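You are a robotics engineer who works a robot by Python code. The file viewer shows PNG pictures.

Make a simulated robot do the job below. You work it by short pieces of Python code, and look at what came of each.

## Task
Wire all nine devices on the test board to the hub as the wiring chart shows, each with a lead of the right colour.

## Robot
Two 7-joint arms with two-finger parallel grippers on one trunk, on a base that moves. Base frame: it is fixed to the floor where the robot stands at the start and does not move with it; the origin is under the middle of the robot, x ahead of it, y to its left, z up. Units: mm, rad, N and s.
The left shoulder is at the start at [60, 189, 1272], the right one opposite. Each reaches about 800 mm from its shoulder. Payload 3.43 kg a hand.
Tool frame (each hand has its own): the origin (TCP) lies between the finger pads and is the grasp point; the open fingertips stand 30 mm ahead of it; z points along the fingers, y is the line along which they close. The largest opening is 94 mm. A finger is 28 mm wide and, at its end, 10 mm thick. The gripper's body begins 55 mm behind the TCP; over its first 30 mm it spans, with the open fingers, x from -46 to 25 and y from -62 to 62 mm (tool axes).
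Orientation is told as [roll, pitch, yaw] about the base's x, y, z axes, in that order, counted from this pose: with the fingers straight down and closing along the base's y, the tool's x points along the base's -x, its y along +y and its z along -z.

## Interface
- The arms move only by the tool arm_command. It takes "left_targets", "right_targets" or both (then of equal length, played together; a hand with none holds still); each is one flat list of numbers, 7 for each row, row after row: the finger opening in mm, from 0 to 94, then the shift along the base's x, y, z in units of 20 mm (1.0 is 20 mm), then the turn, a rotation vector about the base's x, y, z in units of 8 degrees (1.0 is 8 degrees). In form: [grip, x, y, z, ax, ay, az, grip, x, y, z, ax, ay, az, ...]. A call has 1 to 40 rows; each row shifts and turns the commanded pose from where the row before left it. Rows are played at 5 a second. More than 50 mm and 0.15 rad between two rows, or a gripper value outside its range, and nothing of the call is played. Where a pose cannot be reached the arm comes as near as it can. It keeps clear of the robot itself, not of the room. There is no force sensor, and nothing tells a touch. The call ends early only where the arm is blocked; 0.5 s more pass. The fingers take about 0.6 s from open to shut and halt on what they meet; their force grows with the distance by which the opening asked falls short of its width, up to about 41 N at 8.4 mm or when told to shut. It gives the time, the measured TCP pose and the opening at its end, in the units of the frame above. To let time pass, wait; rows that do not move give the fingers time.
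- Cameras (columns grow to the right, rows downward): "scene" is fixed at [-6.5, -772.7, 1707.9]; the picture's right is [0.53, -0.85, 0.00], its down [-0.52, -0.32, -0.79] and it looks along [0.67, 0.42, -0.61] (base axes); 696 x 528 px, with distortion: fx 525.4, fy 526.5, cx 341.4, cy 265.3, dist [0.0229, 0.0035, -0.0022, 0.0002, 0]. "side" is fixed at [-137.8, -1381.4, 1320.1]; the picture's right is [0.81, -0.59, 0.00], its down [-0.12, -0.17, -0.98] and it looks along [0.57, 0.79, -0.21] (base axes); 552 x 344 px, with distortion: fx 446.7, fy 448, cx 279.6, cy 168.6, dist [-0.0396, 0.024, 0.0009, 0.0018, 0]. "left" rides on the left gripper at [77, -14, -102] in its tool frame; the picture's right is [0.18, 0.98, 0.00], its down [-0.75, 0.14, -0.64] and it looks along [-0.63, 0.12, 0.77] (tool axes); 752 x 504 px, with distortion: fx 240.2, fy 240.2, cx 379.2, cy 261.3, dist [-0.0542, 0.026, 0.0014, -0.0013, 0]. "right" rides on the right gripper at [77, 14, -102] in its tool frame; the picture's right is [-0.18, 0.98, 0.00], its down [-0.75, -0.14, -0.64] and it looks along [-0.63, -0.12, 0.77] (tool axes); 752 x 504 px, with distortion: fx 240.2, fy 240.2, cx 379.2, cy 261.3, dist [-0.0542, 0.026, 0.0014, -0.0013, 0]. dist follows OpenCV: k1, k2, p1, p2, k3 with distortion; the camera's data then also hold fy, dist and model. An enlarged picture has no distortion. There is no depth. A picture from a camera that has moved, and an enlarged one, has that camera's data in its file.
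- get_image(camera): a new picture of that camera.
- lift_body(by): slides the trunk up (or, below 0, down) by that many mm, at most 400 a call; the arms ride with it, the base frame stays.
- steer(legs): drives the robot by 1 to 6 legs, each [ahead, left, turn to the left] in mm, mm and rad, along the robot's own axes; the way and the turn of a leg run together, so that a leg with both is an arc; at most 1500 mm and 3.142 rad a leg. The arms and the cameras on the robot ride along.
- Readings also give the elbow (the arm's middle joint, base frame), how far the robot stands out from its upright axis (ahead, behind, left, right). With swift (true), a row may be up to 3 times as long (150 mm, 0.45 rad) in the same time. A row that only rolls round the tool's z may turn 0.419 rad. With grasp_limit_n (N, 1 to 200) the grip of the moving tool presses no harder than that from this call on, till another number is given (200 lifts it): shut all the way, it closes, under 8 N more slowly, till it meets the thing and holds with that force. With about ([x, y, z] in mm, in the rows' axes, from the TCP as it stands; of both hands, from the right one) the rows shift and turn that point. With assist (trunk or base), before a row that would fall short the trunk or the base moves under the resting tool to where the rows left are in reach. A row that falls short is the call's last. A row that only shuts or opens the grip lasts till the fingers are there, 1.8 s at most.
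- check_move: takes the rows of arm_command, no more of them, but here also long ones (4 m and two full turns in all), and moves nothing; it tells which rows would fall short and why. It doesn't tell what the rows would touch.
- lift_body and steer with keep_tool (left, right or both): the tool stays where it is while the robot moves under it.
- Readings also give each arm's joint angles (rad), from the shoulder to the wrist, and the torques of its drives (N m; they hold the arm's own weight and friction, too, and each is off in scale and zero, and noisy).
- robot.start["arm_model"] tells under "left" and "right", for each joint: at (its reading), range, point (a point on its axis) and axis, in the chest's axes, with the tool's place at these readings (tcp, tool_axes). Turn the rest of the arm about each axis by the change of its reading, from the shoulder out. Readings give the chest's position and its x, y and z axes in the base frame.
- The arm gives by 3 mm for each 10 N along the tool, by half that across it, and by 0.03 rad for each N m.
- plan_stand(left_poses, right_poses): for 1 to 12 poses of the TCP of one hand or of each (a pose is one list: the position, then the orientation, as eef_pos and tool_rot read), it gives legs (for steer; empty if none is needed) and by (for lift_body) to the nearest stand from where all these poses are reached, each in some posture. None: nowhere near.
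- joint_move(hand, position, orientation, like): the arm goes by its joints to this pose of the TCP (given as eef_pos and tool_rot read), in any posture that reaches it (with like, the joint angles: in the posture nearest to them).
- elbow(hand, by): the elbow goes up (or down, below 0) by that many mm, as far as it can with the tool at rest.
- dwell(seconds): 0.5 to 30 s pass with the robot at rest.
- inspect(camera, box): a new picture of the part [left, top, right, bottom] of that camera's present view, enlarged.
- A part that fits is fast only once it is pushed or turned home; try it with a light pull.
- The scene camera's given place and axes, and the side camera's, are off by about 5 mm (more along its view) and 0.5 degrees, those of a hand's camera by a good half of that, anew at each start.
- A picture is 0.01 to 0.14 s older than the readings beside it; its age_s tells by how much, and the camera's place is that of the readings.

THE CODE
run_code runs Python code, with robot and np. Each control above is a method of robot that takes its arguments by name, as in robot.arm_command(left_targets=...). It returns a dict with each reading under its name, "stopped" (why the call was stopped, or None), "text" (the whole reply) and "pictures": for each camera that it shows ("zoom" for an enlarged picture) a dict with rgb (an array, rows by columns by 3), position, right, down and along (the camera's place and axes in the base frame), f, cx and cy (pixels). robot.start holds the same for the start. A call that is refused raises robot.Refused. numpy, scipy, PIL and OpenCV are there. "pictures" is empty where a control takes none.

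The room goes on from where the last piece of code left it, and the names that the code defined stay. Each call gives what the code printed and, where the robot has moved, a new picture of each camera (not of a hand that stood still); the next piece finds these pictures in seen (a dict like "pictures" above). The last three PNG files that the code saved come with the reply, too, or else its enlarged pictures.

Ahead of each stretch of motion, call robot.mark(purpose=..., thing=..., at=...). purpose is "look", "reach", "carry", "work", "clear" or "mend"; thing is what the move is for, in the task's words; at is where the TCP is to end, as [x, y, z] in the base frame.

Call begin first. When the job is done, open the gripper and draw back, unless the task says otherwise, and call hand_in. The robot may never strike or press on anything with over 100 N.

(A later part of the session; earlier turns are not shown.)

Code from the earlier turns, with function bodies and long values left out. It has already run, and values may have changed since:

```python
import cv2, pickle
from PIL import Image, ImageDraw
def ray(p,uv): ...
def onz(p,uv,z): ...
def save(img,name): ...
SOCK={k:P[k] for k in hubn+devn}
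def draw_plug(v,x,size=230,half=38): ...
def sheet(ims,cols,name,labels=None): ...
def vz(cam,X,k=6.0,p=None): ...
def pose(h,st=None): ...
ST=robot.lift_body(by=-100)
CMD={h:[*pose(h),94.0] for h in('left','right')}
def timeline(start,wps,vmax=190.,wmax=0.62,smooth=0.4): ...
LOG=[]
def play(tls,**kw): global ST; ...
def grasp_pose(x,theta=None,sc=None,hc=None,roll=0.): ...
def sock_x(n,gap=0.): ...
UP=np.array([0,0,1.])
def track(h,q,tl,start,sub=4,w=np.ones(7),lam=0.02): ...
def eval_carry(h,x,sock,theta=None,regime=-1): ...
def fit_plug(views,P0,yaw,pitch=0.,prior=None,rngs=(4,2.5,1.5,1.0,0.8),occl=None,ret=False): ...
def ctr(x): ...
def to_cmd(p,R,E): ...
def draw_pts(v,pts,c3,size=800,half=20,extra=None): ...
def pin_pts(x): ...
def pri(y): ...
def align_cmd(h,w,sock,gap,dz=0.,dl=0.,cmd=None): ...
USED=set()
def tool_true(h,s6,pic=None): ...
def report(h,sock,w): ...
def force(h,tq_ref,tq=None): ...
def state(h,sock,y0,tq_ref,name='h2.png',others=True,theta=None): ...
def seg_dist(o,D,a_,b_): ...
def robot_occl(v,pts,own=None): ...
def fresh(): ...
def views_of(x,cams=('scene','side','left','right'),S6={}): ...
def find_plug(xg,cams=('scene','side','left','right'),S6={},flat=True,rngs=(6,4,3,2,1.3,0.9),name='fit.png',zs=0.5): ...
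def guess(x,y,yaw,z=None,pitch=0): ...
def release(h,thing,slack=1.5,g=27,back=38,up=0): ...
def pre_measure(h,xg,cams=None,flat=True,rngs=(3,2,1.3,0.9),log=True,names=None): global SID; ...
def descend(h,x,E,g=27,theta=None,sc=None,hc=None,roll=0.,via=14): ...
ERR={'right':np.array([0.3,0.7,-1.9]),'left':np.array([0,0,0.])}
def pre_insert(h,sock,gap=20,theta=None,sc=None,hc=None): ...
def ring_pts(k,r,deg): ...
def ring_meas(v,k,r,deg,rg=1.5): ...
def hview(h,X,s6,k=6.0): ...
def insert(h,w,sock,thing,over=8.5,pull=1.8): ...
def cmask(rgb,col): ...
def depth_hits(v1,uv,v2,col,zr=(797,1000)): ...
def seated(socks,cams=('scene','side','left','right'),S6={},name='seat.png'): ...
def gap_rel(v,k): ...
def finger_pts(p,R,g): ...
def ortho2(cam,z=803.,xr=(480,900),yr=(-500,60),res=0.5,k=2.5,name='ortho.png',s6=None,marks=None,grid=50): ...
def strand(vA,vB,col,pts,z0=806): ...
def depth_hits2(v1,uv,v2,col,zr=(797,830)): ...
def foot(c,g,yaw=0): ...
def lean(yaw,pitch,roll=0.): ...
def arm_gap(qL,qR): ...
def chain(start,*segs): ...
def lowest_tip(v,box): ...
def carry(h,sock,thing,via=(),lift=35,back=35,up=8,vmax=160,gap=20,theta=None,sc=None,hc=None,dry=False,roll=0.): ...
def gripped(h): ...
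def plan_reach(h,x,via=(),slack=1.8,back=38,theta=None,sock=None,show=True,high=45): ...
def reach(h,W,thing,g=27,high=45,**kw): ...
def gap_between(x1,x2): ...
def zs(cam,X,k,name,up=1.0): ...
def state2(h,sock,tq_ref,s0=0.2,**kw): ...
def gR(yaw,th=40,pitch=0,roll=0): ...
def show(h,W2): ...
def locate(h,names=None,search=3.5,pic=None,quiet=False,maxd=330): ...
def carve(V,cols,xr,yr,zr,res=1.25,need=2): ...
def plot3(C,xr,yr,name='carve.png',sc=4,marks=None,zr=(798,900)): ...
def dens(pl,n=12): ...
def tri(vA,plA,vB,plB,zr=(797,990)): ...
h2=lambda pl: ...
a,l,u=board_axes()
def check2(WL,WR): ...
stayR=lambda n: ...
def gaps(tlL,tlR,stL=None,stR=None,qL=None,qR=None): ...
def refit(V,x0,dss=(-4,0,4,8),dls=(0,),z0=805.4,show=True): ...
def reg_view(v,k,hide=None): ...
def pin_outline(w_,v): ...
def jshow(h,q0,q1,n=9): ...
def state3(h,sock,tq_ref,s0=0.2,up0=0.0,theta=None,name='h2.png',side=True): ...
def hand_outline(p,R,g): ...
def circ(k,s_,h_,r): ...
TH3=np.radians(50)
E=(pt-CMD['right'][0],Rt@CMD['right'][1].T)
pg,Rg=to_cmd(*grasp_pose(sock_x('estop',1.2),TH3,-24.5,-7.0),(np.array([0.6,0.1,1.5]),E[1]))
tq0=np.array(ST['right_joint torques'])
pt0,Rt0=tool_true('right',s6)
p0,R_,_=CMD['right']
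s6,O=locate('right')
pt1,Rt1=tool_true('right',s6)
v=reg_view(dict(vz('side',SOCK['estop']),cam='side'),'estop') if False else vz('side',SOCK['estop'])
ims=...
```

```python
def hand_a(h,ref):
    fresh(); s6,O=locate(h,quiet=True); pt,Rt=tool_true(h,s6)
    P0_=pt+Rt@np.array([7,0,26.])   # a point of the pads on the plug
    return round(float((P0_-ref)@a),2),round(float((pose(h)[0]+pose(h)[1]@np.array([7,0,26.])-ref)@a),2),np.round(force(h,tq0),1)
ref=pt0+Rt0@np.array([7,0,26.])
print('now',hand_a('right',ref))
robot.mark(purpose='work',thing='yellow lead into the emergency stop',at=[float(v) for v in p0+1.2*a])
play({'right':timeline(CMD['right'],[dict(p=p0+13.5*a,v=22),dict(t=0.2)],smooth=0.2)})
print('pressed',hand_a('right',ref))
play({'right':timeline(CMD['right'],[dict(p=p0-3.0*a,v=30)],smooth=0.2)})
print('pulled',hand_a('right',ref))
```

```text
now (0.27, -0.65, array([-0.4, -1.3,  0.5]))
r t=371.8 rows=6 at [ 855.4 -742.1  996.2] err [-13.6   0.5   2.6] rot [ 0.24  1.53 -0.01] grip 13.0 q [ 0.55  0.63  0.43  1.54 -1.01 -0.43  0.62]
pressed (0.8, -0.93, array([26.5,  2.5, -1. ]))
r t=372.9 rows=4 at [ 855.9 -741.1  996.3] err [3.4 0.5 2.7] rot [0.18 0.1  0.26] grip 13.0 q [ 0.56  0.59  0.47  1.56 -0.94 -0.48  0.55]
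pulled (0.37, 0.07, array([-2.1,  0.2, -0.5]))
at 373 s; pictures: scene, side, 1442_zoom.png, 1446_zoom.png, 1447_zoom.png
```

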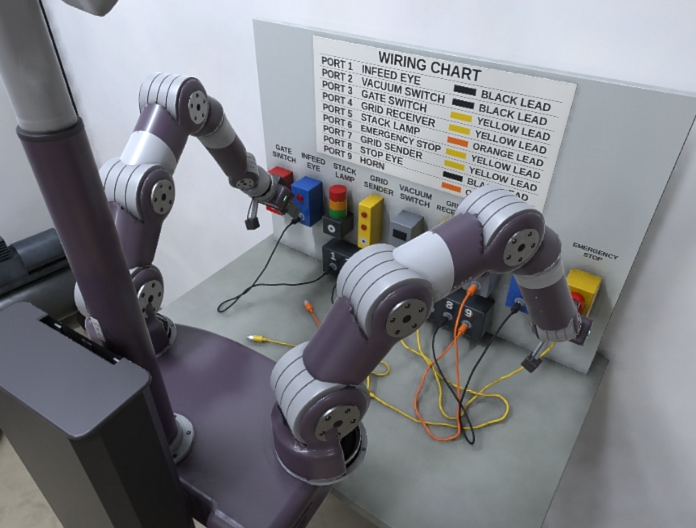

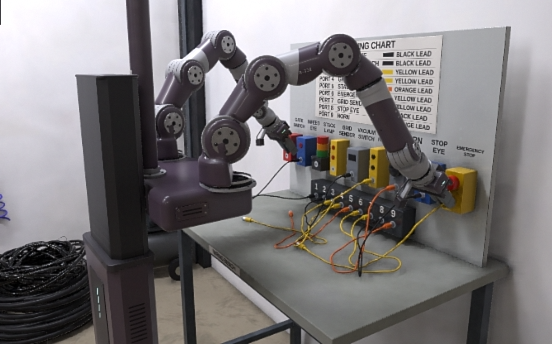

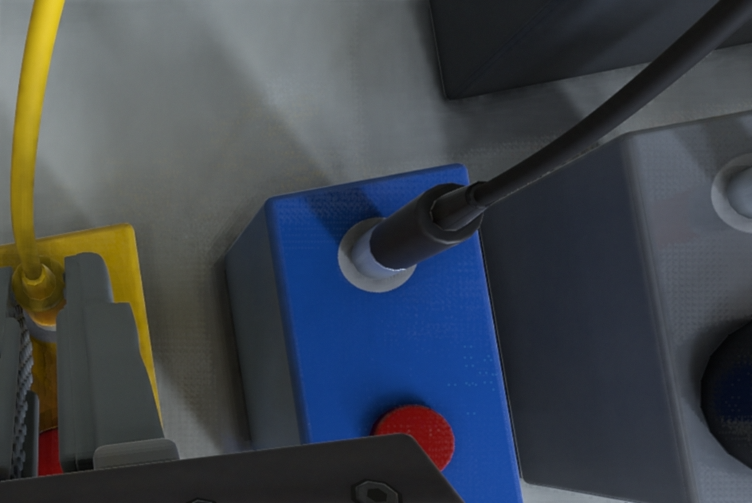

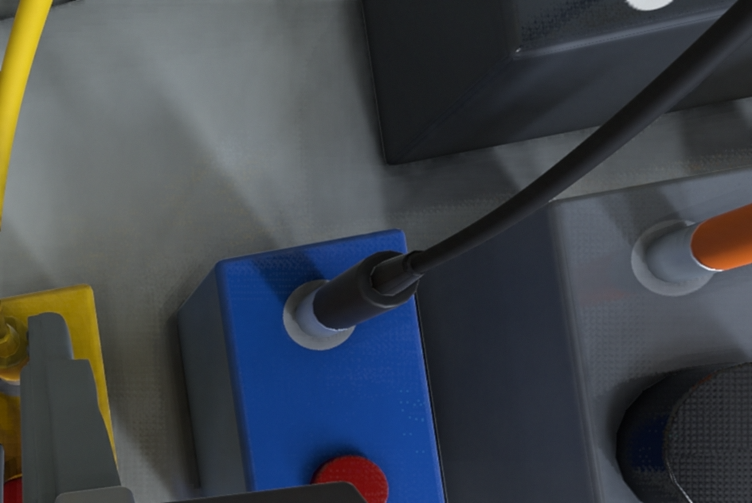

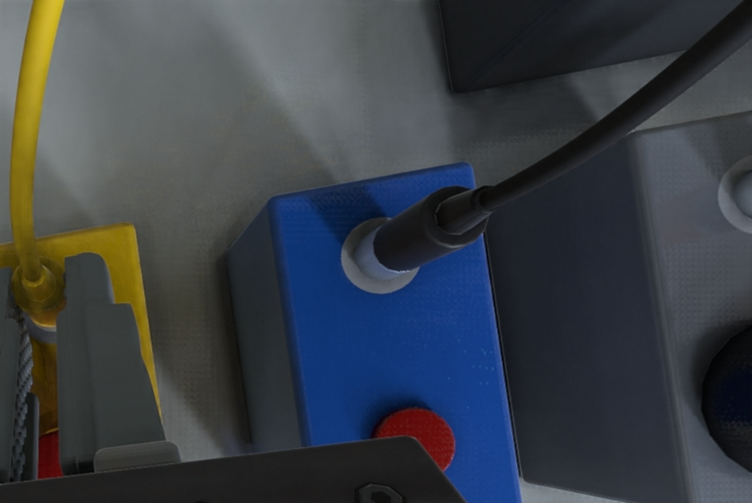

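```python
release('right','yellow lead in the emergency stop',slack=3.2,g=22); fresh()
sR,O=locate('right',quiet=True)
for c in('right','side','scene'):
    vv=hview('right',SOCK['estop']-10*a,sR,6.0) if c=='right' else vz(c,SOCK['estop'],6); vv['cam']=c
    try: print('estop',c,gap_rel(vv,'estop'))
    except Exception as e: print(c,e)
vS=vz('scene',np.array([720,-130,806.]),4); save(vS['rgb'],'s3.png')
xO1a=find_plug(guess(822,-155,53),name='f1.png',rngs=(10,7,5,3,2,1.3,0.9))
```

```text
r t=374.2 rows=5 at [ 827.4 -739.6 1020.4] err [0.8 0.3 2.4] rot [0.08 0.22 0.02] grip 21.7 q [ 0.6   0.48  0.48  1.68 -0.98 -0.49  0.55]
estop right (0.9, [0.18, 0.1], 35, (54, 0.93), [-0.1, 0.9])
estop side (0.86, [-0.41, 0.28], 43, (52, 0.85), [0.2, 1.1])
estop scene (0.0, [0.0, 0.0], 0, (0, nan), [0.0, 0.0])
plug front [ 808.25 -166.99  802.31] centre [ 798.01 -178.85  805.56] yaw/pitch [ 49.16 -11.72] (54, 0.87) ['side']
at 374 s; pictures: scene, right, side, s3.png, f1.png
```

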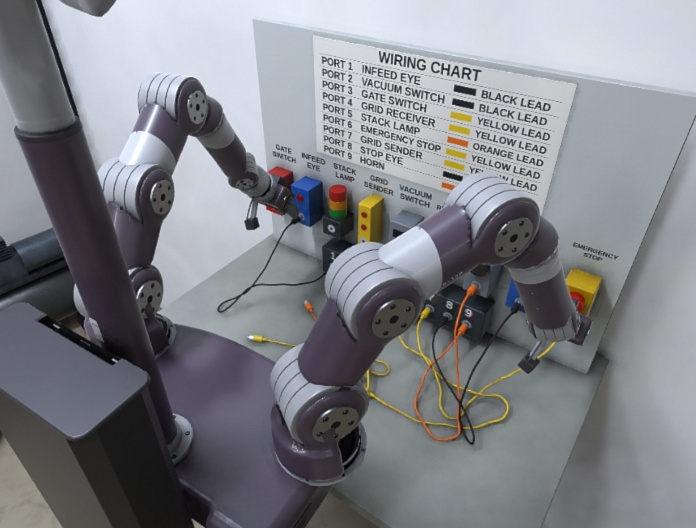

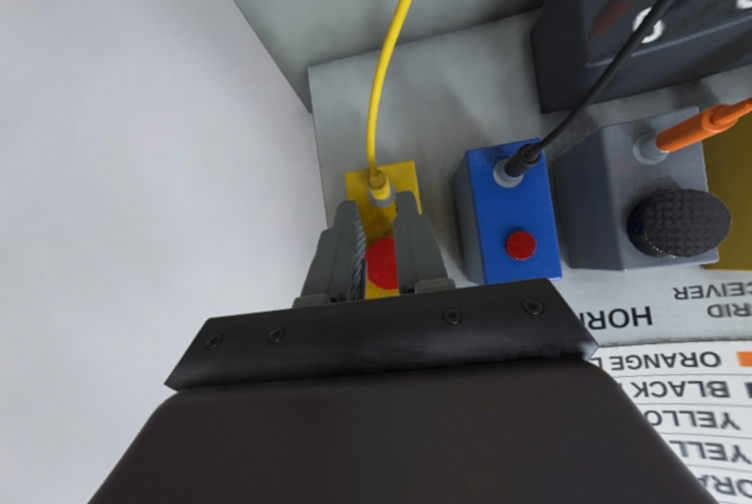

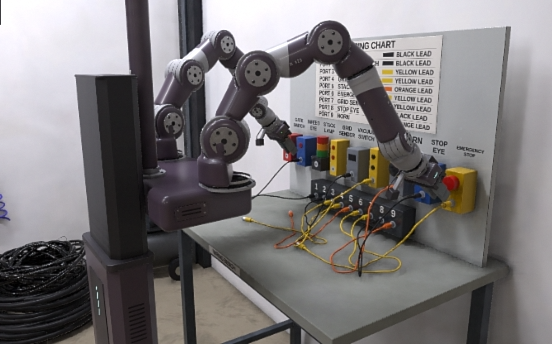

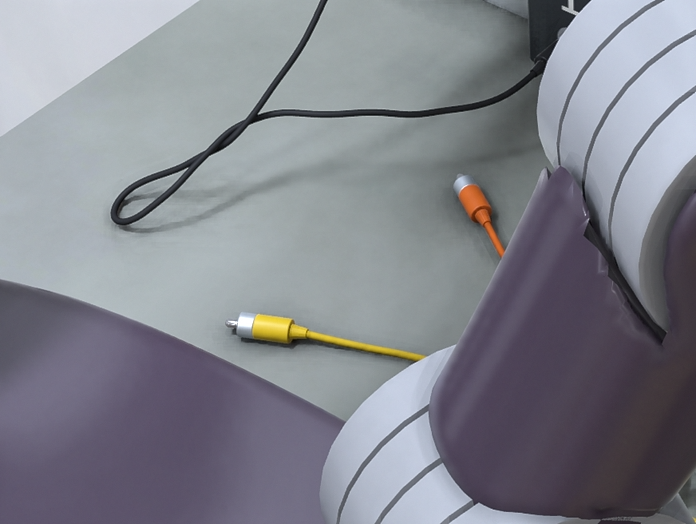

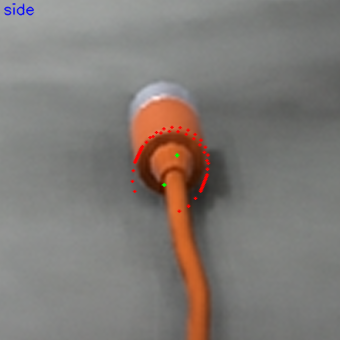

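```python
ims=[];lab=[]
for k in('estop','stopeye','horn','receiver','vacuum','infeed'):
    vv=vz('side',SOCK[k],6); vv['cam']='side'
    try: r=gap_rel(vv,k); print(k,r)
    except Exception as e: print(k,e); continue
    if r[2]==0: continue
    v2=reg_view(vv,k) if False else vv
    X0=SOCK[k]+r[1][0]*l+r[1][1]*u; t=np.radians(np.arange(-10,200,12.))
    pts=np.r_[[X0-s_*a+7.5*(np.cos(tt)*u-np.sin(tt)*l) for s_ in(0,10) for tt in t],[X0+11.1*(np.cos(tt)*u-np.sin(tt)*l) for tt in t]]
    ims.append(draw_pts(vv,pts,SOCK[k]-6*a,480,17)); lab.append(k)
sheet(ims,3,'seat.png',lab)
```

```text
estop (0.89, [-0.42, 0.28], 43, (52, 0.85), [0.2, 0.9])
stopeye (0.67, [-0.39, 0.15], 43, (54, 0.87), [0.0, -0.2])
horn (-0.77, [-0.46, 0.25], 3, (23, 0.87), [-0.1, -0.4])
receiver (0.34, [-0.57, 0.1], 43, (54, 0.98), [-0.4, 0.4])
vacuum (0.15, [-0.36, 0.04], 43, (51, 0.94), [-0.0, 0.8])
infeed (0.21, [-0.7, 0.16], 44, (51, 0.96), [-0.5, -0.6])
at 374 s; pictures: seat.png
```

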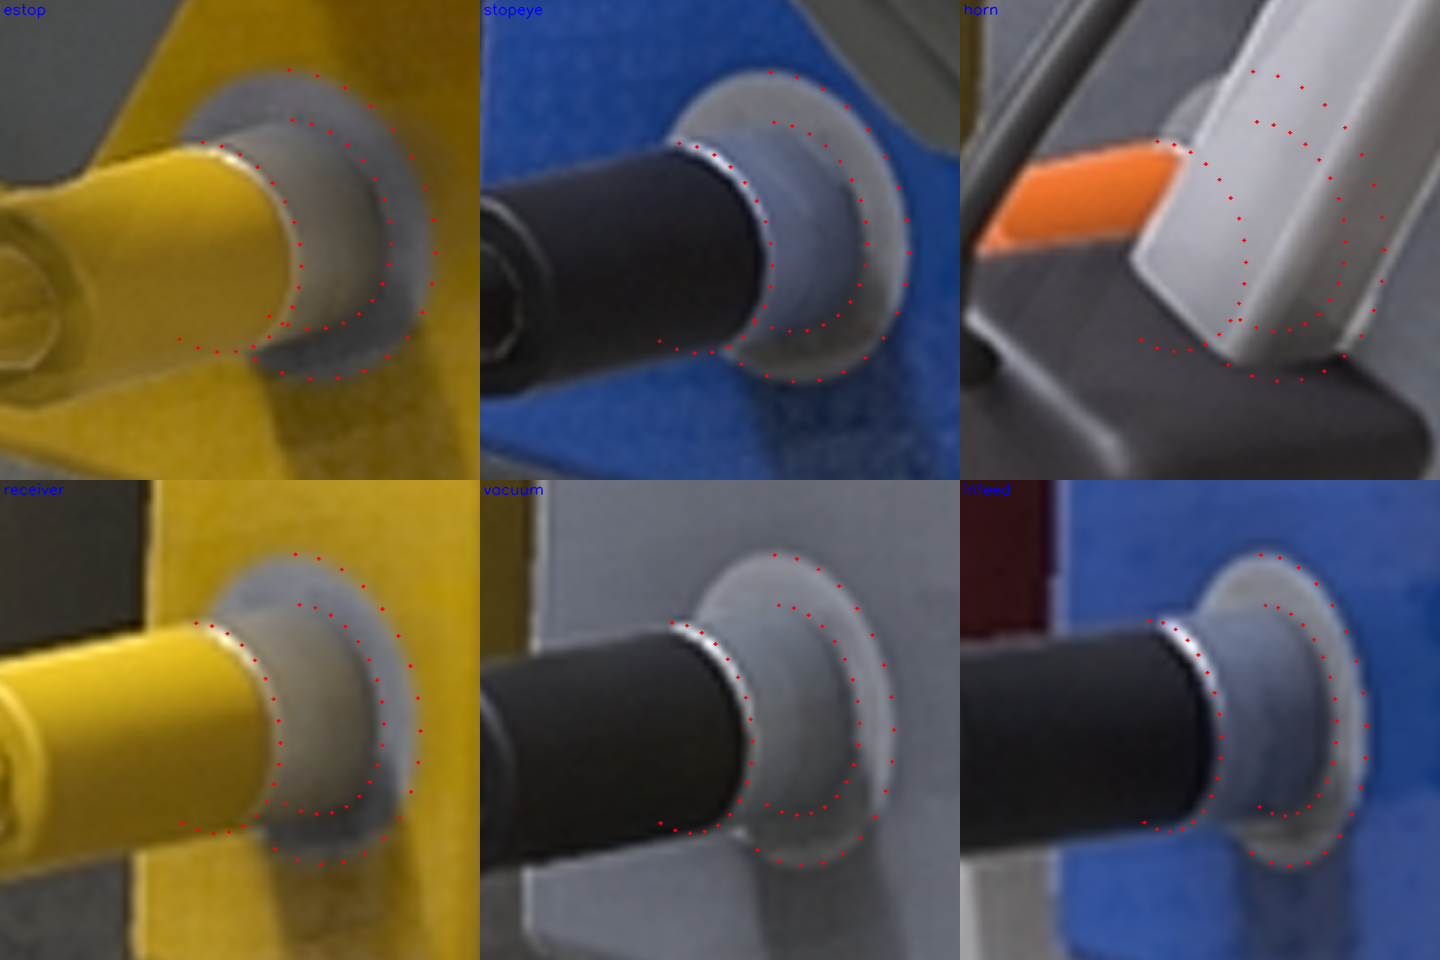

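```python
def fit_from(v,front,rear,cams=('scene','side'),name='f1.png',flat=True,z=805.6,occl=True,S6={}):
    pf=onz(v,np.array([front,rear],float),z); d=pf[0]-pf[1]; xg=guess(pf[0,0],pf[0,1],np.degrees(np.arctan2(d[1],d[0])),z=z)
    V=[dict(vz(c,ctr(xg)),cam=c) for c in cams]
    y_,q_=fit_plug(V,xg[:3],xg[3],0,prior=lambda y:np.array([(ctr(y)[2]-z)/(0.5 if flat else 5),y[4]/(0.02 if flat else 0.2)]),rngs=(4,3,2,1.3,0.9),ret=True)
    print(np.round(y_[:3],1),np.round(np.degrees(y_[3:]),1),q_); sheet([draw_plug(v_,y_,340,36) for v_ in V],len(V),name); return y_
xO1a=fit_from(vS,(462,183),(481,212),name='f1.png')
xY3a=fit_from(vS,(239,324),(291,330),cams=('scene',),name='f2.png')
vD=vz('side',np.array([660,-400,820.]),5)
xY1b=fit_from(vD,h2([(528,395)])[0],h2([(590,436)])[0],cams=('side',),name='f3.png')
for n_,x_,s_ in(('O1a',xO1a,'stack'),('Y3a',xY3a,'gate'),('Y1b',xY1b,'sender')):
    for h in('left','right'):
        for th in(40,48):
            try: r=eval_carry(h,x_,s_,np.radians(th))
            except Exception as e: r=None
            print(n_,s_,h,th,None if r is None else (np.round(r[0],2).tolist(),round(float(r[2]),2),np.round(r[1][-1],2).tolist()))
```

```text
[ 818.7 -149.4  805.6] [55.6  0.2] (108, 0.94)
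[ 643.1 -107.8  805.4] [110.1  -0.6] (51, 0.98)
[ 650.  -403.9  805.6] [84.9 -0.1] (54, 0.94)
O1a stack left 40 ([-0.39, 0.93, 0.62, 1.27, 1.74, -0.69, -0.49], 0.25, [-0.03, 0.23, 1.19, 0.9, 0.17, 0.12, -0.19, 0.0, 0.0])
O1a stack left 48 ([-0.45, 1.0, 0.61, 1.25, 1.67, -0.83, -0.38], 0.48, [-0.03, 0.4, 0.8, 1.39, -0.09, -0.28, 0.06, 0.08, 0.0])
O1a stack right 40 ([-0.54, 1.02, 0.55, 1.15, -0.87, -0.36, 0.5], 0.25, [-0.72, 1.27, -0.21, 1.06, 2.31, -0.66, -1.78, 0.0, 0.0])
O1a stack right 48 ([-0.52, 1.0, 0.66, 1.13, -0.68, -0.54, 0.29], 0.46, [-0.75, 1.14, 0.01, 1.08, 1.95, -0.62, -1.41, 0.0, 0.0])
Y3a gate left 40 ([-0.35, 1.03, 0.33, 1.64, 2.39, -0.78, -0.15], 0.38, [0.4, 0.94, -0.07, 1.59, -1.7, -0.29, 1.34, 0.01, 0.0])
Y3a gate left 48 ([-0.4, 1.14, 0.27, 1.55, 2.42, -0.95, -0.16], 0.44, [0.43, 0.83, 0.14, 1.58, -1.1, -0.4, 0.72, 0.0, 0.0])
Y3a gate right 40 ([-0.62, 0.96, 0.66, 1.11, -1.82, -0.68, 0.67], 0.06, [-0.91, 1.52, -0.1, 0.37, -0.7, 0.9, 1.25, 89.89, 0.14])
Y3a gate right 48 ([-0.57, 1.01, 0.66, 1.09, -1.72, -0.82, 0.53], 0.0, [-0.94, 1.56, -0.15, 0.41, -0.88, 0.87, 1.39, 81.49, 0.12])
Y1b sender left 40 ([-0.99, 1.44, 0.03, 0.97, 2.72, -1.3, -0.43], 0.15, [-0.26, 0.68, 0.26, 1.61, 0.9, -0.16, -0.74, 0.01, 0.0])
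Y1b sender left 48 ([-1.02, 1.54, 0.39, 0.24, 2.68, -1.69, -0.52], 0.05, [-0.27, 0.18, 1.35, 0.84, 1.29, -0.16, -1.14, 0.0, 0.0])
Y1b sender right 40 ([0.2, 0.79, 0.7, 1.71, -1.6, -0.69, -0.11], 0.39, [-0.57, 0.99, -0.06, 1.45, 1.95, -0.42, -1.47, 0.0, 0.0])
Y1b sender right 48 ([0.28, 0.85, 0.73, 1.62, -1.7, -0.82, -0.09], 0.64, [-0.61, 0.87, 0.19, 1.41, 1.48, -0.48, -0.99, 0.09, 0.0])
at 374 s; pictures: f1.png, f2.png, f3.png
```

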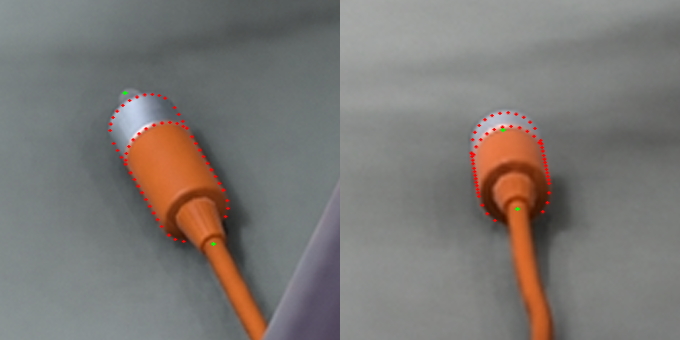

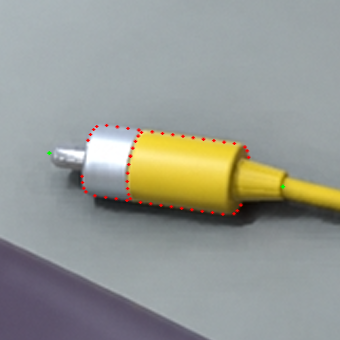

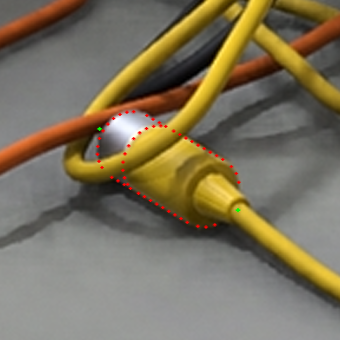

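```python
TH4=np.radians(42); ERR['left']=np.array([0.3,0.3,-1.0])
pg,Rg=grasp_pose(xO1a,TH4); pg=pg-ERR['left']
WL=[dict(p=np.array([825,-85,1015.]),R=gR(2,54)),dict(p=np.array([795,-150,955.]),R=gR(34,52)),dict(p=pg+48*UP,R=Rg,v=140)]
pi_,Ri=grasp_pose(sock_x('stack',20),TH4,roll=np.radians(16))
CO=[dict(p=pg+45*UP,R=Rg),dict(p=np.array([805,-178,950.]),R=gR(32,46,0,6)),dict(p=pi_-34*a+2*UP,R=Ri),dict(p=pi_,R=Ri),dict(p=pi_+29*a,R=Ri)]
show('left',WL+[dict(p=pg,R=Rg)]+CO)
o=track('left',ST['left_joint angles'],timeline(CMD['left'],WL+[dict(p=pg,R=Rg)]+CO),CMD['left']); print(np.round(o[:,5],2)); print(np.round(o[:,4],2)); print(np.round(o[:,2],2))
```

```text
every row is in reach
    [ 0.14  0.24  0.78  1.79 -0.15 -0.62  0.06  0.    0.  ] phi 161
    [-0.33  0.48  0.72  1.71  1.09 -0.79 -0.25  0.    0.  ] phi 167
    [-0.4   0.86  0.5   1.46  1.74 -0.73 -0.49  0.    0.  ] phi 161
    [-0.4   0.99  0.51  1.35  1.69 -0.73 -0.42  0.    0.  ] phi 164
    [-0.4   0.86  0.5   1.46  1.74 -0.73 -0.49  0.    0.  ] phi 161
    [-0.38  0.58  0.57  1.68  1.36 -0.69 -0.58  0.    0.  ] phi 162
    [-0.16  0.4   0.58  1.73  0.74 -0.41 -0.81  0.    0.  ] phi 156
    [-0.15  0.52  0.49  1.64  0.85 -0.36 -0.94  0.    0.  ] phi 152
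    [-0.15  0.63  0.38  1.57  0.98 -0.32 -1.08  0.    0.  ] phi 148
arm gap [315, 267, 253, 258, 253, 257, 295, 295, 296]
[ 825.  -85. 1015.] cam [ 698. -103. 1013.] wrist [ 663.  -91. 1133.]
[ 795. -150.  955.] cam [ 697. -233.  957.] wrist [ 664. -238. 1078.]
[ 799. -179.  880.] cam [ 739. -290.  904.] wrist [ 723. -290. 1028.]
[ 799. -179.  832.] cam [ 739. -290.  856.] wrist [ 723. -290.  980.]
[ 799. -179.  877.] cam [ 739. -290.  901.] wrist [ 723. -290. 1025.]
[ 805. -178.  950.] cam [ 706. -258.  964.] wrist [ 691. -267. 1088.]
[ 842. -158.  999.] cam [ 716. -171. 1018.] wrist [ 706. -191. 1142.]
[ 876. -160.  997.] cam [ 750. -173. 1016.] wrist [ 740. -193. 1140.]
[ 905. -162.  997.] cam [ 779. -174. 1016.] wrist [ 769. -195. 1140.]
[-0.21 -0.34 -0.54 -0.64 -0.69 -0.73 -0.77 -0.77 -0.75 -0.74 -0.73 -0.73 -0.73 -0.73 -0.72 -0.71 -0.69 -0.66 -0.61 -0.56 -0.5  -0.43 -0.37 -0.33 -0.32]
[-0.82 -0.41 -0.13  0.13  0.41  0.68  0.92  1.14  1.34  1.53  1.67  1.71  1.71  1.68  1.58  1.47  1.37  1.25  1.14  1.02  0.9   0.81  0.83  0.94  0.98]
[0.32 0.6  0.75 0.81 0.81 0.79 0.75 0.71 0.64 0.57 0.52 0.51 0.51 0.51 0.53 0.55 0.57 0.58 0.58 0.58 0.58 0.57 0.51 0.41 0.38]
at 374 s; pictures: scene, side
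```

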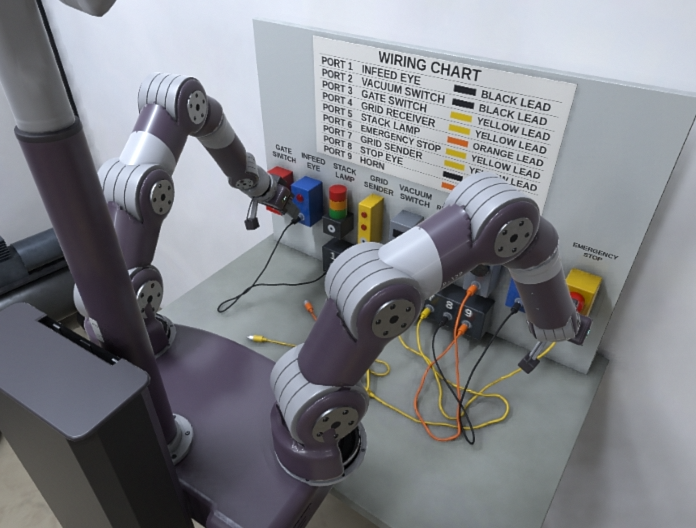

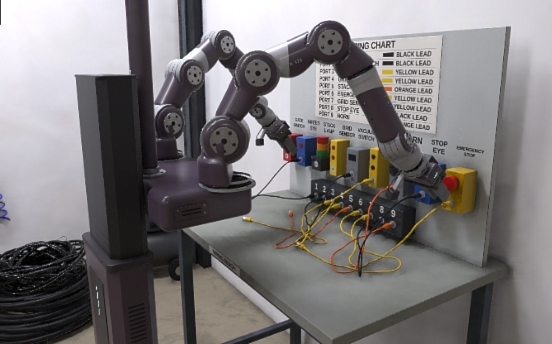

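```python
reach('left',WL,'orange lead',g=25,high=48)
x,E,s6=pre_measure('left',xO1a,cams=('left','scene','side'))
```

```text
l t=377.7 rows=12 at [ 799.  -179.4  879.9] err [ 0.5 -0.6 -0. ] rot [-0.06 -0.11 -0.05] grip 25.5 q [-0.4   0.87  0.44  1.52  1.72 -0.73 -0.46]
left holes ['sender'] rings {'p1': (31, 0.06), 'p2': (31, 0.07), 'p3': (30, 0.08), 'sender': (32, 0.13)} off [-0.75  0.38 -2.12] holes only [ 0.31  0.58 -1.74]
true-cmd [ 0.62 -0.45 -1.72] [ 0.03 -0.15 -0.11] read-cmd [ 0.47 -0.62 -0.03]
plug front [ 817.96 -149.95  806.16] centre [ 808.86 -163.11  806.08] yaw/pitch [55.32  0.25] (108, 0.87) ['left', 'side']
at 378 s; pictures: scene, left, side, fit.png
```

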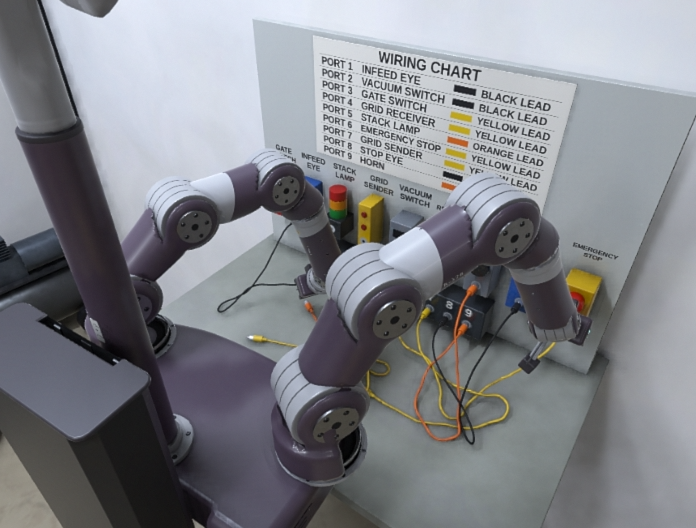

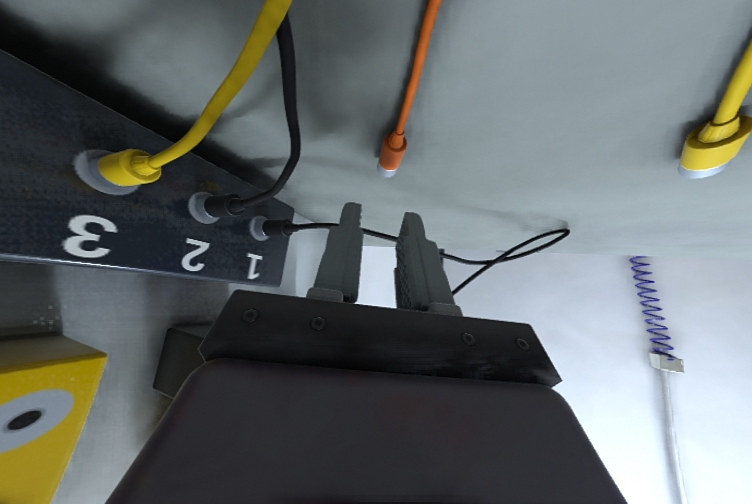

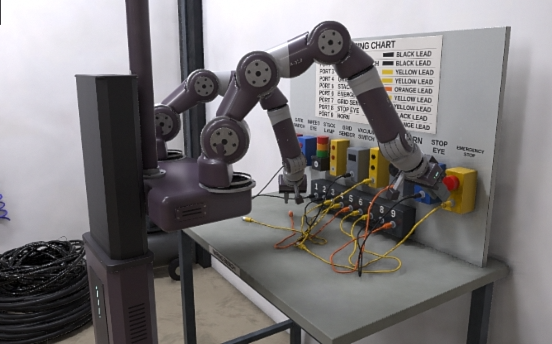

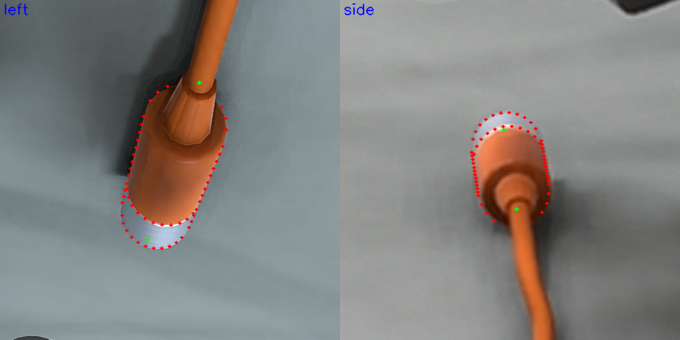

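```python
xg=x.copy(); xg[4]=0; xg[2]=805.9
descend('left',xg,E,g=25,theta=TH4)
if gripped('left'):
    carry('left','stack','orange lead to the stack lamp',lift=45,back=34,up=2,theta=TH4,roll=np.radians(16),via=[dict(p=np.array([805,-178,950.]),R=gR(32,46,0,6))],vmax=130)
    tq0=np.array(ST['left_joint torques'])
    w,y=state3('left','stack',tq0,s0=0.5,up0=0.0,theta=TH4)
    zs('side',(720,-290,860),3.5,'s1.png',1.8)
```

```text
l t=379.4 rows=6 at [ 797.9 -178.   833.3] err [0.6 0.4 0.2] rot [0.01 0.23 0.13] grip 13.8 q [-0.4   1.    0.46  1.42  1.68 -0.72 -0.41]
every row is in reach
l t=382.7 rows=15 at [ 876.  -161.8  997.6] err [-0.  -1.3 -0.1] rot [-0.1   0.01 -0.1 ] grip 13.8 q [-0.15  0.53  0.42  1.7   0.82 -0.37 -0.9 ]
  cand 53.7 [ 1.24  0.   -1.54] [-0.3  0.3] [(12, 11), (10, 8), (16, 16), (15, 10), (11, 10)]
  cand 53.7 [ 1.24  0.   -1.54] [-0.3  0.3] [(12, 11), (10, 8), (16, 16), (15, 10), (11, 10)]
  cand 53.7 [ 1.24  0.   -1.54] [-0.3  0.3] [(12, 11), (10, 8), (16, 16), (15, 10), (11, 10)]
  cand 53.7 [ 1.25  0.   -1.54] [-0.3  0.3] [(12, 11), (10, 8), (16, 16), (15, 10), (11, 10)]
left holes ['gate', 'sender'] rings {'p1': (30, 0.18), 'p2': (31, 0.07), 'p3': (31, 0.11), 'p4': (32, 0.11), 'p5': (31, 0.1), 'gate': (45, 0.05), 'infeed': (31, 0.08), 'sender': (45, 0.24), 'vacuum': (32, 0.03)} off [-0.85  0.4  -0.84] holes only [-0.22 -0.08 -0.96]
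true-cmd a,l,u [-0.52  0.   -0.78] [-0.11 -0.    0.04] F [0. 0. 0.] [-0.91, -13.16, -6.27, -2.58, -0.31, -0.79, 0.02]
in hand [ 1.31  0.   -1.55] [-0.26  0.28] [(12, 11), (10, 8), (16, 15), (15, 9), (11, 10)]
collar gap 19.49  pin lat 0.05 up -1.25  yaw -0.3 pitch 0.2
at 383 s; pictures: scene, left, side, h1.png, h2.png, s1.png
```

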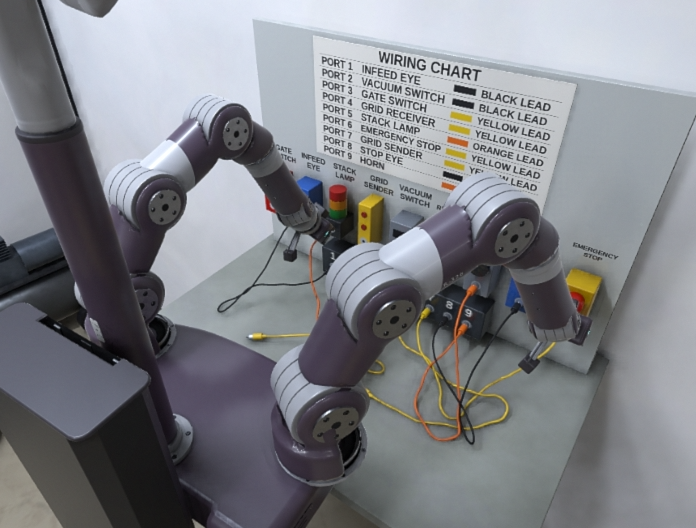

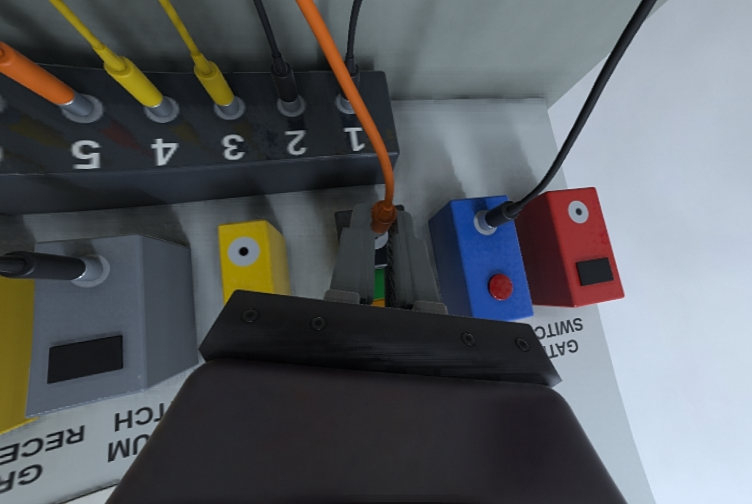

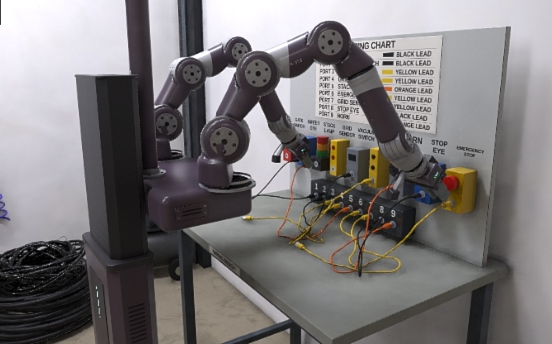

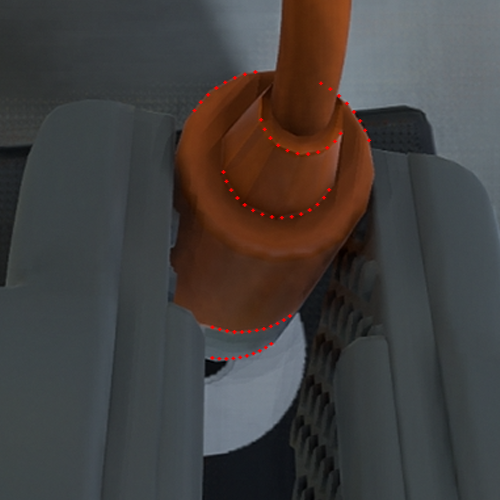

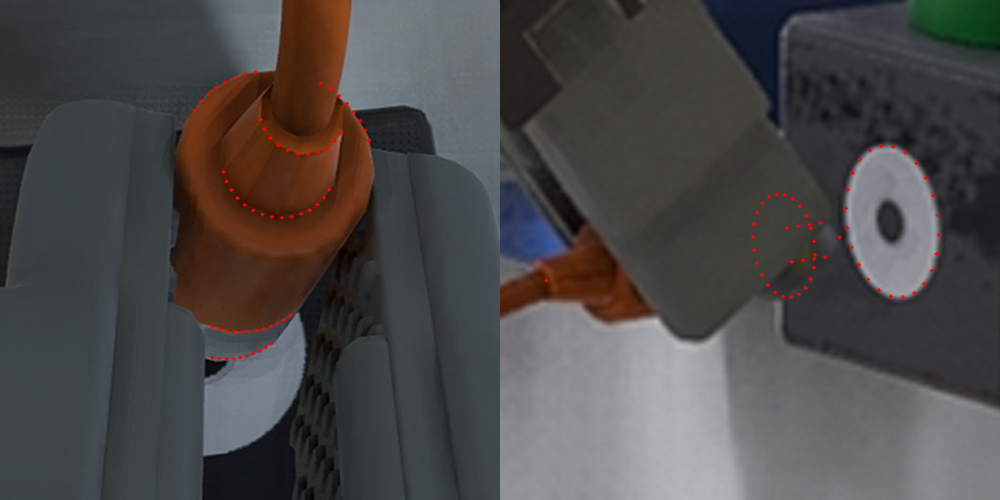

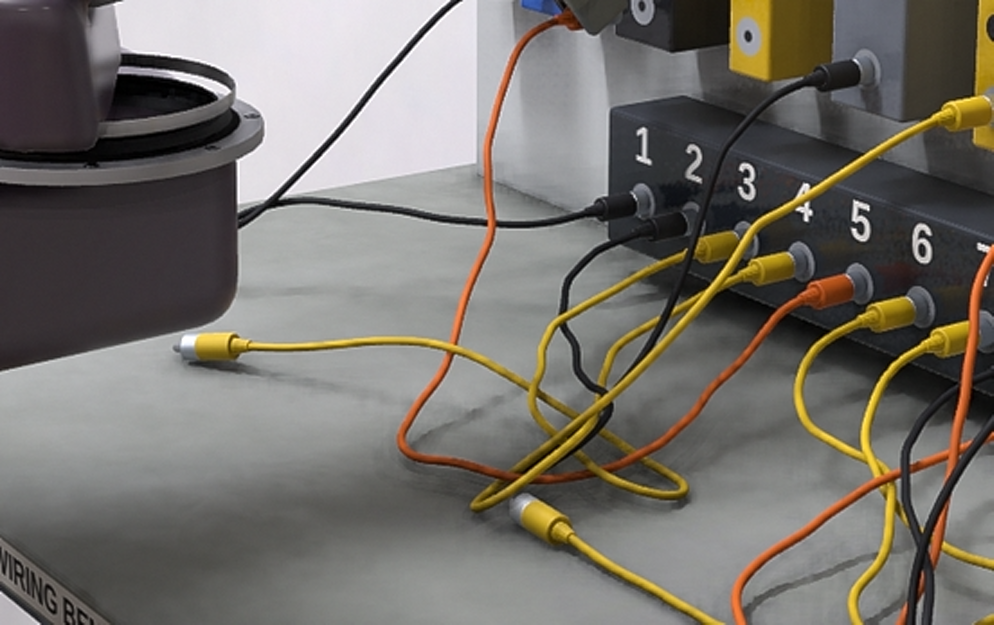

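```python
w=w.copy(); w[:3]-=0.3*a
insert('left',w,'stack','orange lead into the stack lamp',over=9.5,pull=2.4)
w2,y3=state('left','stack',y,tq0,others=False,theta=TH4)
USED.add('stack')
vS=vz('scene',np.array([700,-170,820.]),4); save(cv2.resize(vS['rgb'],None,fx=1.4,fy=1.4,interpolation=cv2.INTER_CUBIC),'s3.png')
vD=zs('side',(720,-290,860),3.5,'s1.png',2.0)
```

```text
l t=385.4 rows=11 at [ 896.7 -160.6  999.5] err [3.2 1.3 0.4] rot [-0.05 -0.15 -0.24] grip 13.8 q [-0.15  0.6   0.35  1.66  0.91 -0.34 -1.  ]
left holes ['gate', 'sender'] rings {'p1': (29, 0.17), 'p2': (31, 0.07), 'p3': (31, 0.11), 'p4': (32, 0.09), 'p5': (31, 0.13), 'gate': (45, 0.06), 'infeed': (31, 0.06), 'sender': (45, 0.23), 'vacuum': (32, 0.04)} off [-0.38 -0.71 -0.17] holes only [-0.15 -0.44 -0.36]
true-cmd a,l,u [ 2.35  0.46 -1.38] [ 0.   -0.25 -0.12] F [-5.4 -1.1  1.6] [-0.64, -13.26, -5.71, -1.41, -0.08, -0.24, -0.07]
in hand [ 1.17  0.01 -1.19] [-0.16  1.02] [(12, 12), (10, 10), (16, 15), (15, 12), (11, 8)]
collar gap -0.76  pin lat 0.28 up 0.06  yaw -0.3 pitch 1.0
at 385 s; pictures: scene, left, side, h2.png, s3.png, s1.png
```

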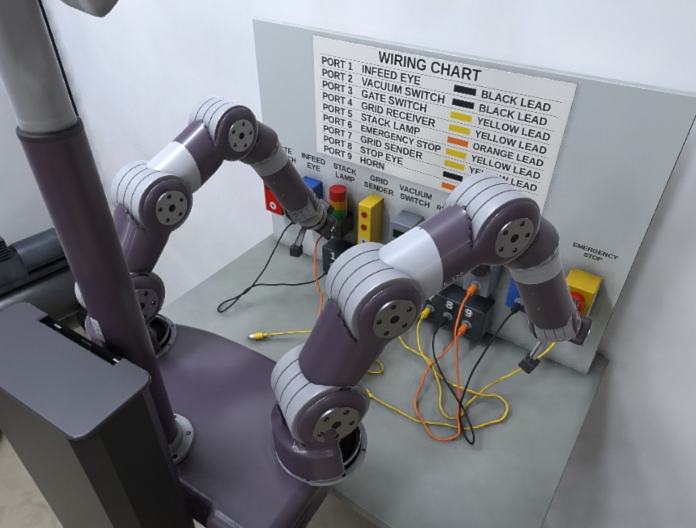

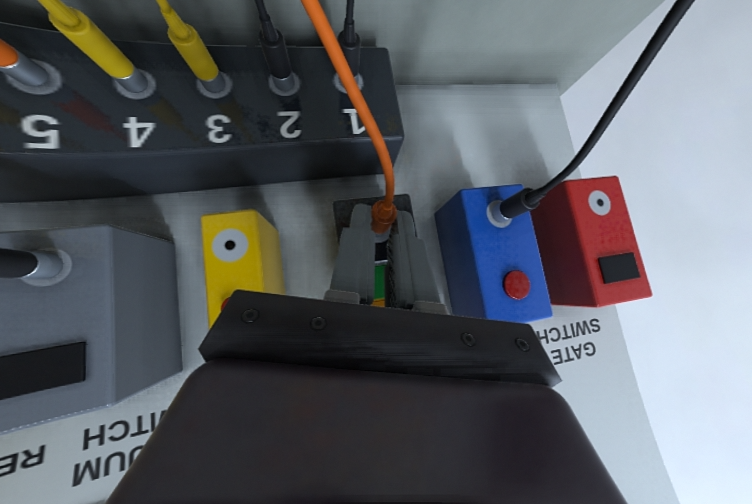

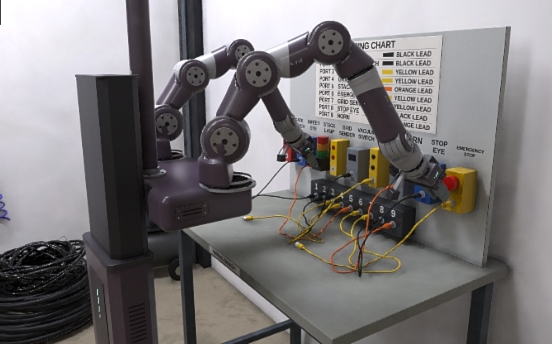

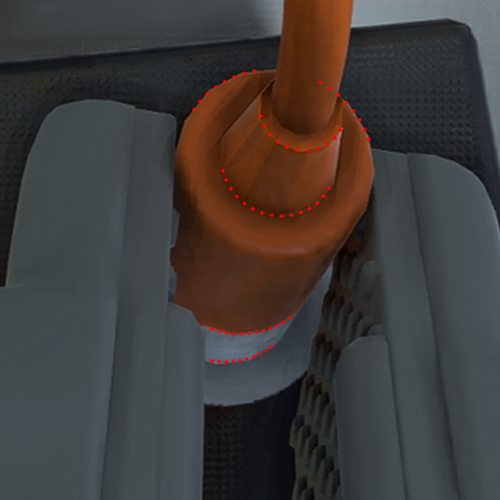

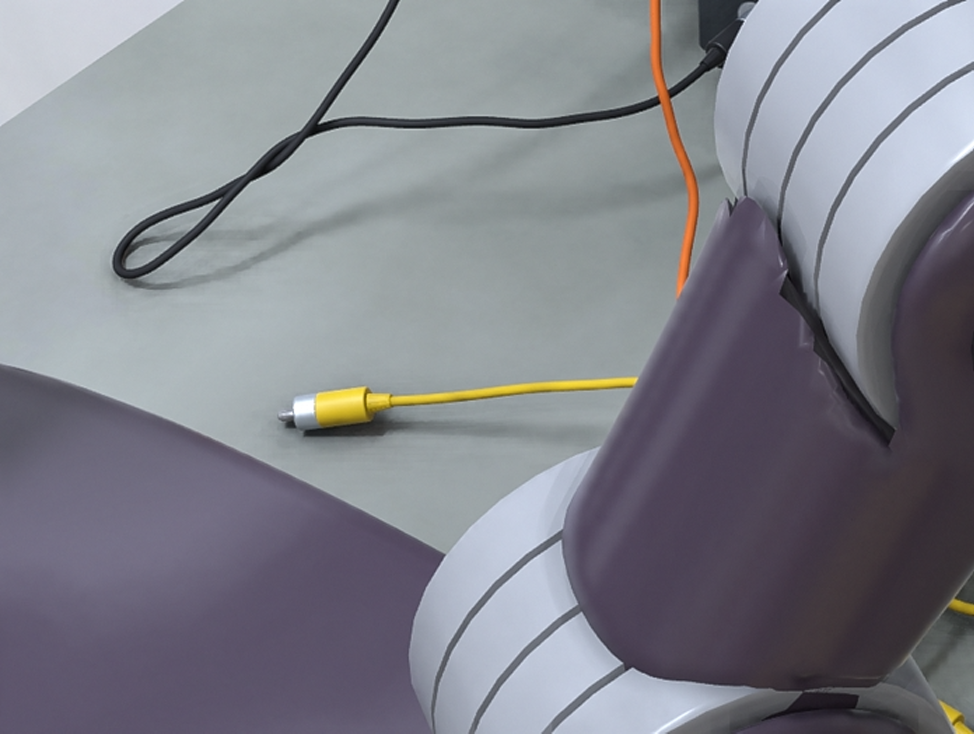

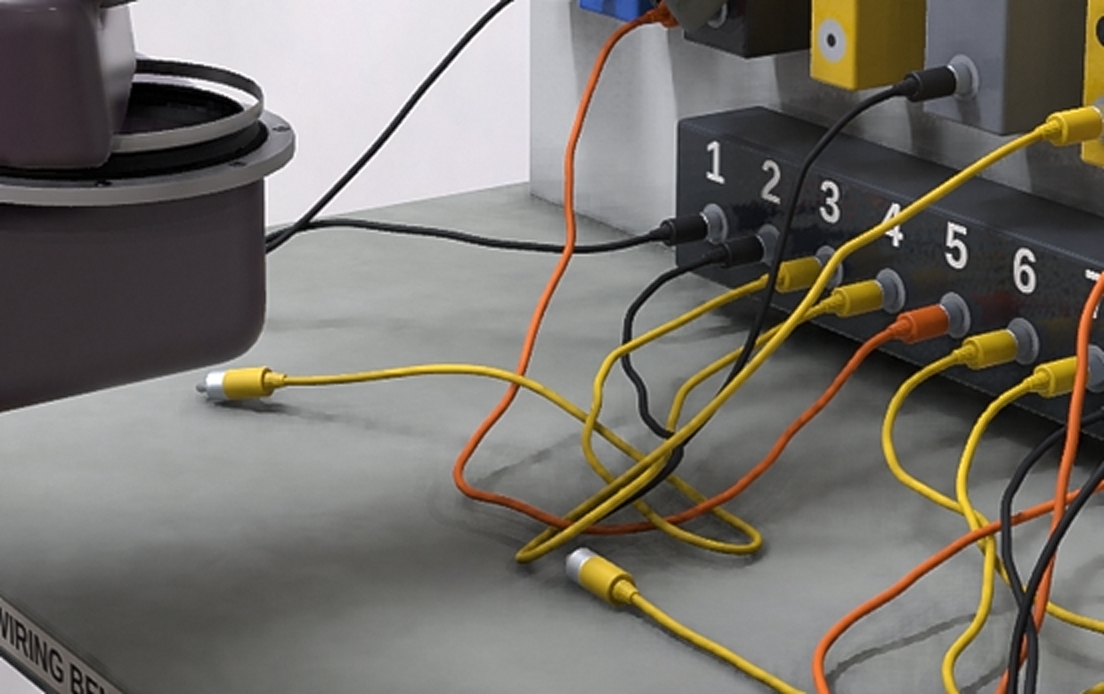

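```python
def tri2(v1,u1,v2,u2):
    d1,d2=ray(v1,np.array(u1,float)),ray(v2,np.array(u2,float)); t=np.linalg.lstsq(np.c_[d1,-d2],v2['position']-v1['position'],rcond=None)[0]
    A_,B_=v1['position']+t[0]*d1,v2['position']+t[1]*d2; return (A_+B_)/2,np.linalg.norm(A_-B_)
F_,e1=tri2(vS,(297/1.4,412/1.4),vD,h2([(210,386)])[0]); B_,e2=tri2(vS,(390/1.4,400/1.4),vD,h2([(287,380)])[0]); d=F_-B_; print(F_,B_,e1,e2,np.linalg.norm(d))
xg=np.r_[F_,np.arctan2(d[1],d[0]),np.arcsin(d[2]/np.linalg.norm(d))]
xY3a=find_plug(xg,cams=('scene','side'),flat=False,rngs=(4,3,2,1.3,0.9),name='f1.png')
TH5=np.radians(47)
pc,Rc,_=CMD['left']; pg,Rg=grasp_pose(xY3a,TH5); pg=pg-ERR['left']
WL=[dict(p=pc+2.5*a-38*Rc[:,2],R=Rc),dict(p=np.array([790,-140,1020.]),R=gR(22,46,0,10)),dict(p=np.array([705,-135,955.]),R=gR(75,40)),dict(p=pg+45*UP,R=Rg)]
pi_,Ri=grasp_pose(sock_x('gate',20),TH5)
CG=[dict(p=pg+40*UP,R=Rg),dict(p=np.array([680,-105,960.]),R=gR(90,42)),dict(p=np.array([715,-50,1015.]),R=gR(58,50)),dict(p=np.array([780,20,1030.]),R=gR(22,52)),dict(p=pi_-35*a+8*UP,R=Ri),dict(p=pi_,R=Ri),dict(p=pi_+29*a,R=Ri)]
show('left',WL+[dict(p=pg,R=Rg)]+CG)
```

```text
[ 645.43 -107.13  805.69] [ 667.42 -142.54  813.67] 1.0106740828961254 1.0148971764720662 42.447365045132685
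plug front [ 647.95 -106.15  803.  ] centre [ 655.28 -119.87  806.74] yaw/pitch [118.12 -13.53] (51, 0.96) ['scene']
every row is in reach
    [-0.18  0.52  0.33  1.77  0.98 -0.35 -1.05  0.15  0.  ] phi 150
    [-0.26  0.36  0.47  1.96  1.15 -0.62 -0.69  0.    0.  ] phi 160
    [-0.38  0.57  0.43  1.87  1.99 -0.77 -0.4   0.06  0.  ] phi 164
    [-0.27  0.81  0.39  1.68  2.53 -0.78 -0.26  0.05  0.  ] phi 165
    [-0.27  0.94  0.41  1.59  2.5  -0.73 -0.21  0.    0.  ] phi 169
    [-0.27  0.83  0.39  1.67  2.53 -0.77 -0.26  0.    0.  ] phi 166
    [-0.32  0.58  0.41  1.87  2.14 -0.85 -0.35  0.06  0.  ] phi 164
    [-0.17  0.31  0.54  2.07  1.38 -0.81 -0.29  0.    0.  ] phi 167
    [ 0.32  0.2   0.68  1.94  0.09 -0.59 -0.03  0.    0.  ] phi 162
    [ 0.49  0.59  0.37  1.68 -1.04 -0.46  0.59  0.    0.  ] phi 152
    [ 0.45  0.71  0.31  1.58 -1.1  -0.41  0.69  0.09  0.  ] phi 148
    [ 0.42  0.8   0.22  1.5  -1.2  -0.37  0.84  0.    0.  ] phi 144
arm gap [292, 284, 258, 279, 281, 279, 270, 295, 320, 351, 355, 358]
[ 870. -168. 1026.] cam [ 744. -181. 1046.] wrist [ 735. -202. 1170.]
[ 790. -140. 1020.] cam [ 679. -203. 1033.] wrist [ 666. -216. 1157.]
[ 705. -135.  955.] cam [ 686. -259.  984.] wrist [ 672. -259. 1108.]
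[ 662. -134.  882.] cam [ 731. -234.  924.] wrist [ 714. -231. 1049.]
[ 662. -134.  837.] cam [ 731. -234.  879.] wrist [ 714. -231. 1004.]
[ 662. -134.  877.] cam [ 731. -234.  919.] wrist [ 714. -231. 1044.]
[ 680. -105.  960.] cam [ 694. -230.  984.] wrist [ 680. -239. 1109.]
[ 715.  -50. 1015.] cam [ 659. -166. 1022.] wrist [ 634. -180. 1144.]
[ 780.   20. 1030.] cam [ 667.  -41. 1032.] wrist [ 634.  -39. 1153.]
[ 851.   45. 1005.] cam [ 723.   39. 1018.] wrist [ 705.   54. 1141.]
[886.  43. 997.] cam [ 758.   37. 1010.] wrist [ 740.   52. 1133.]
[915.  41. 997.] cam [ 787.   35. 1010.] wrist [ 769.   50. 1133.]
at 385 s; pictures: scene, side, f1.png
```

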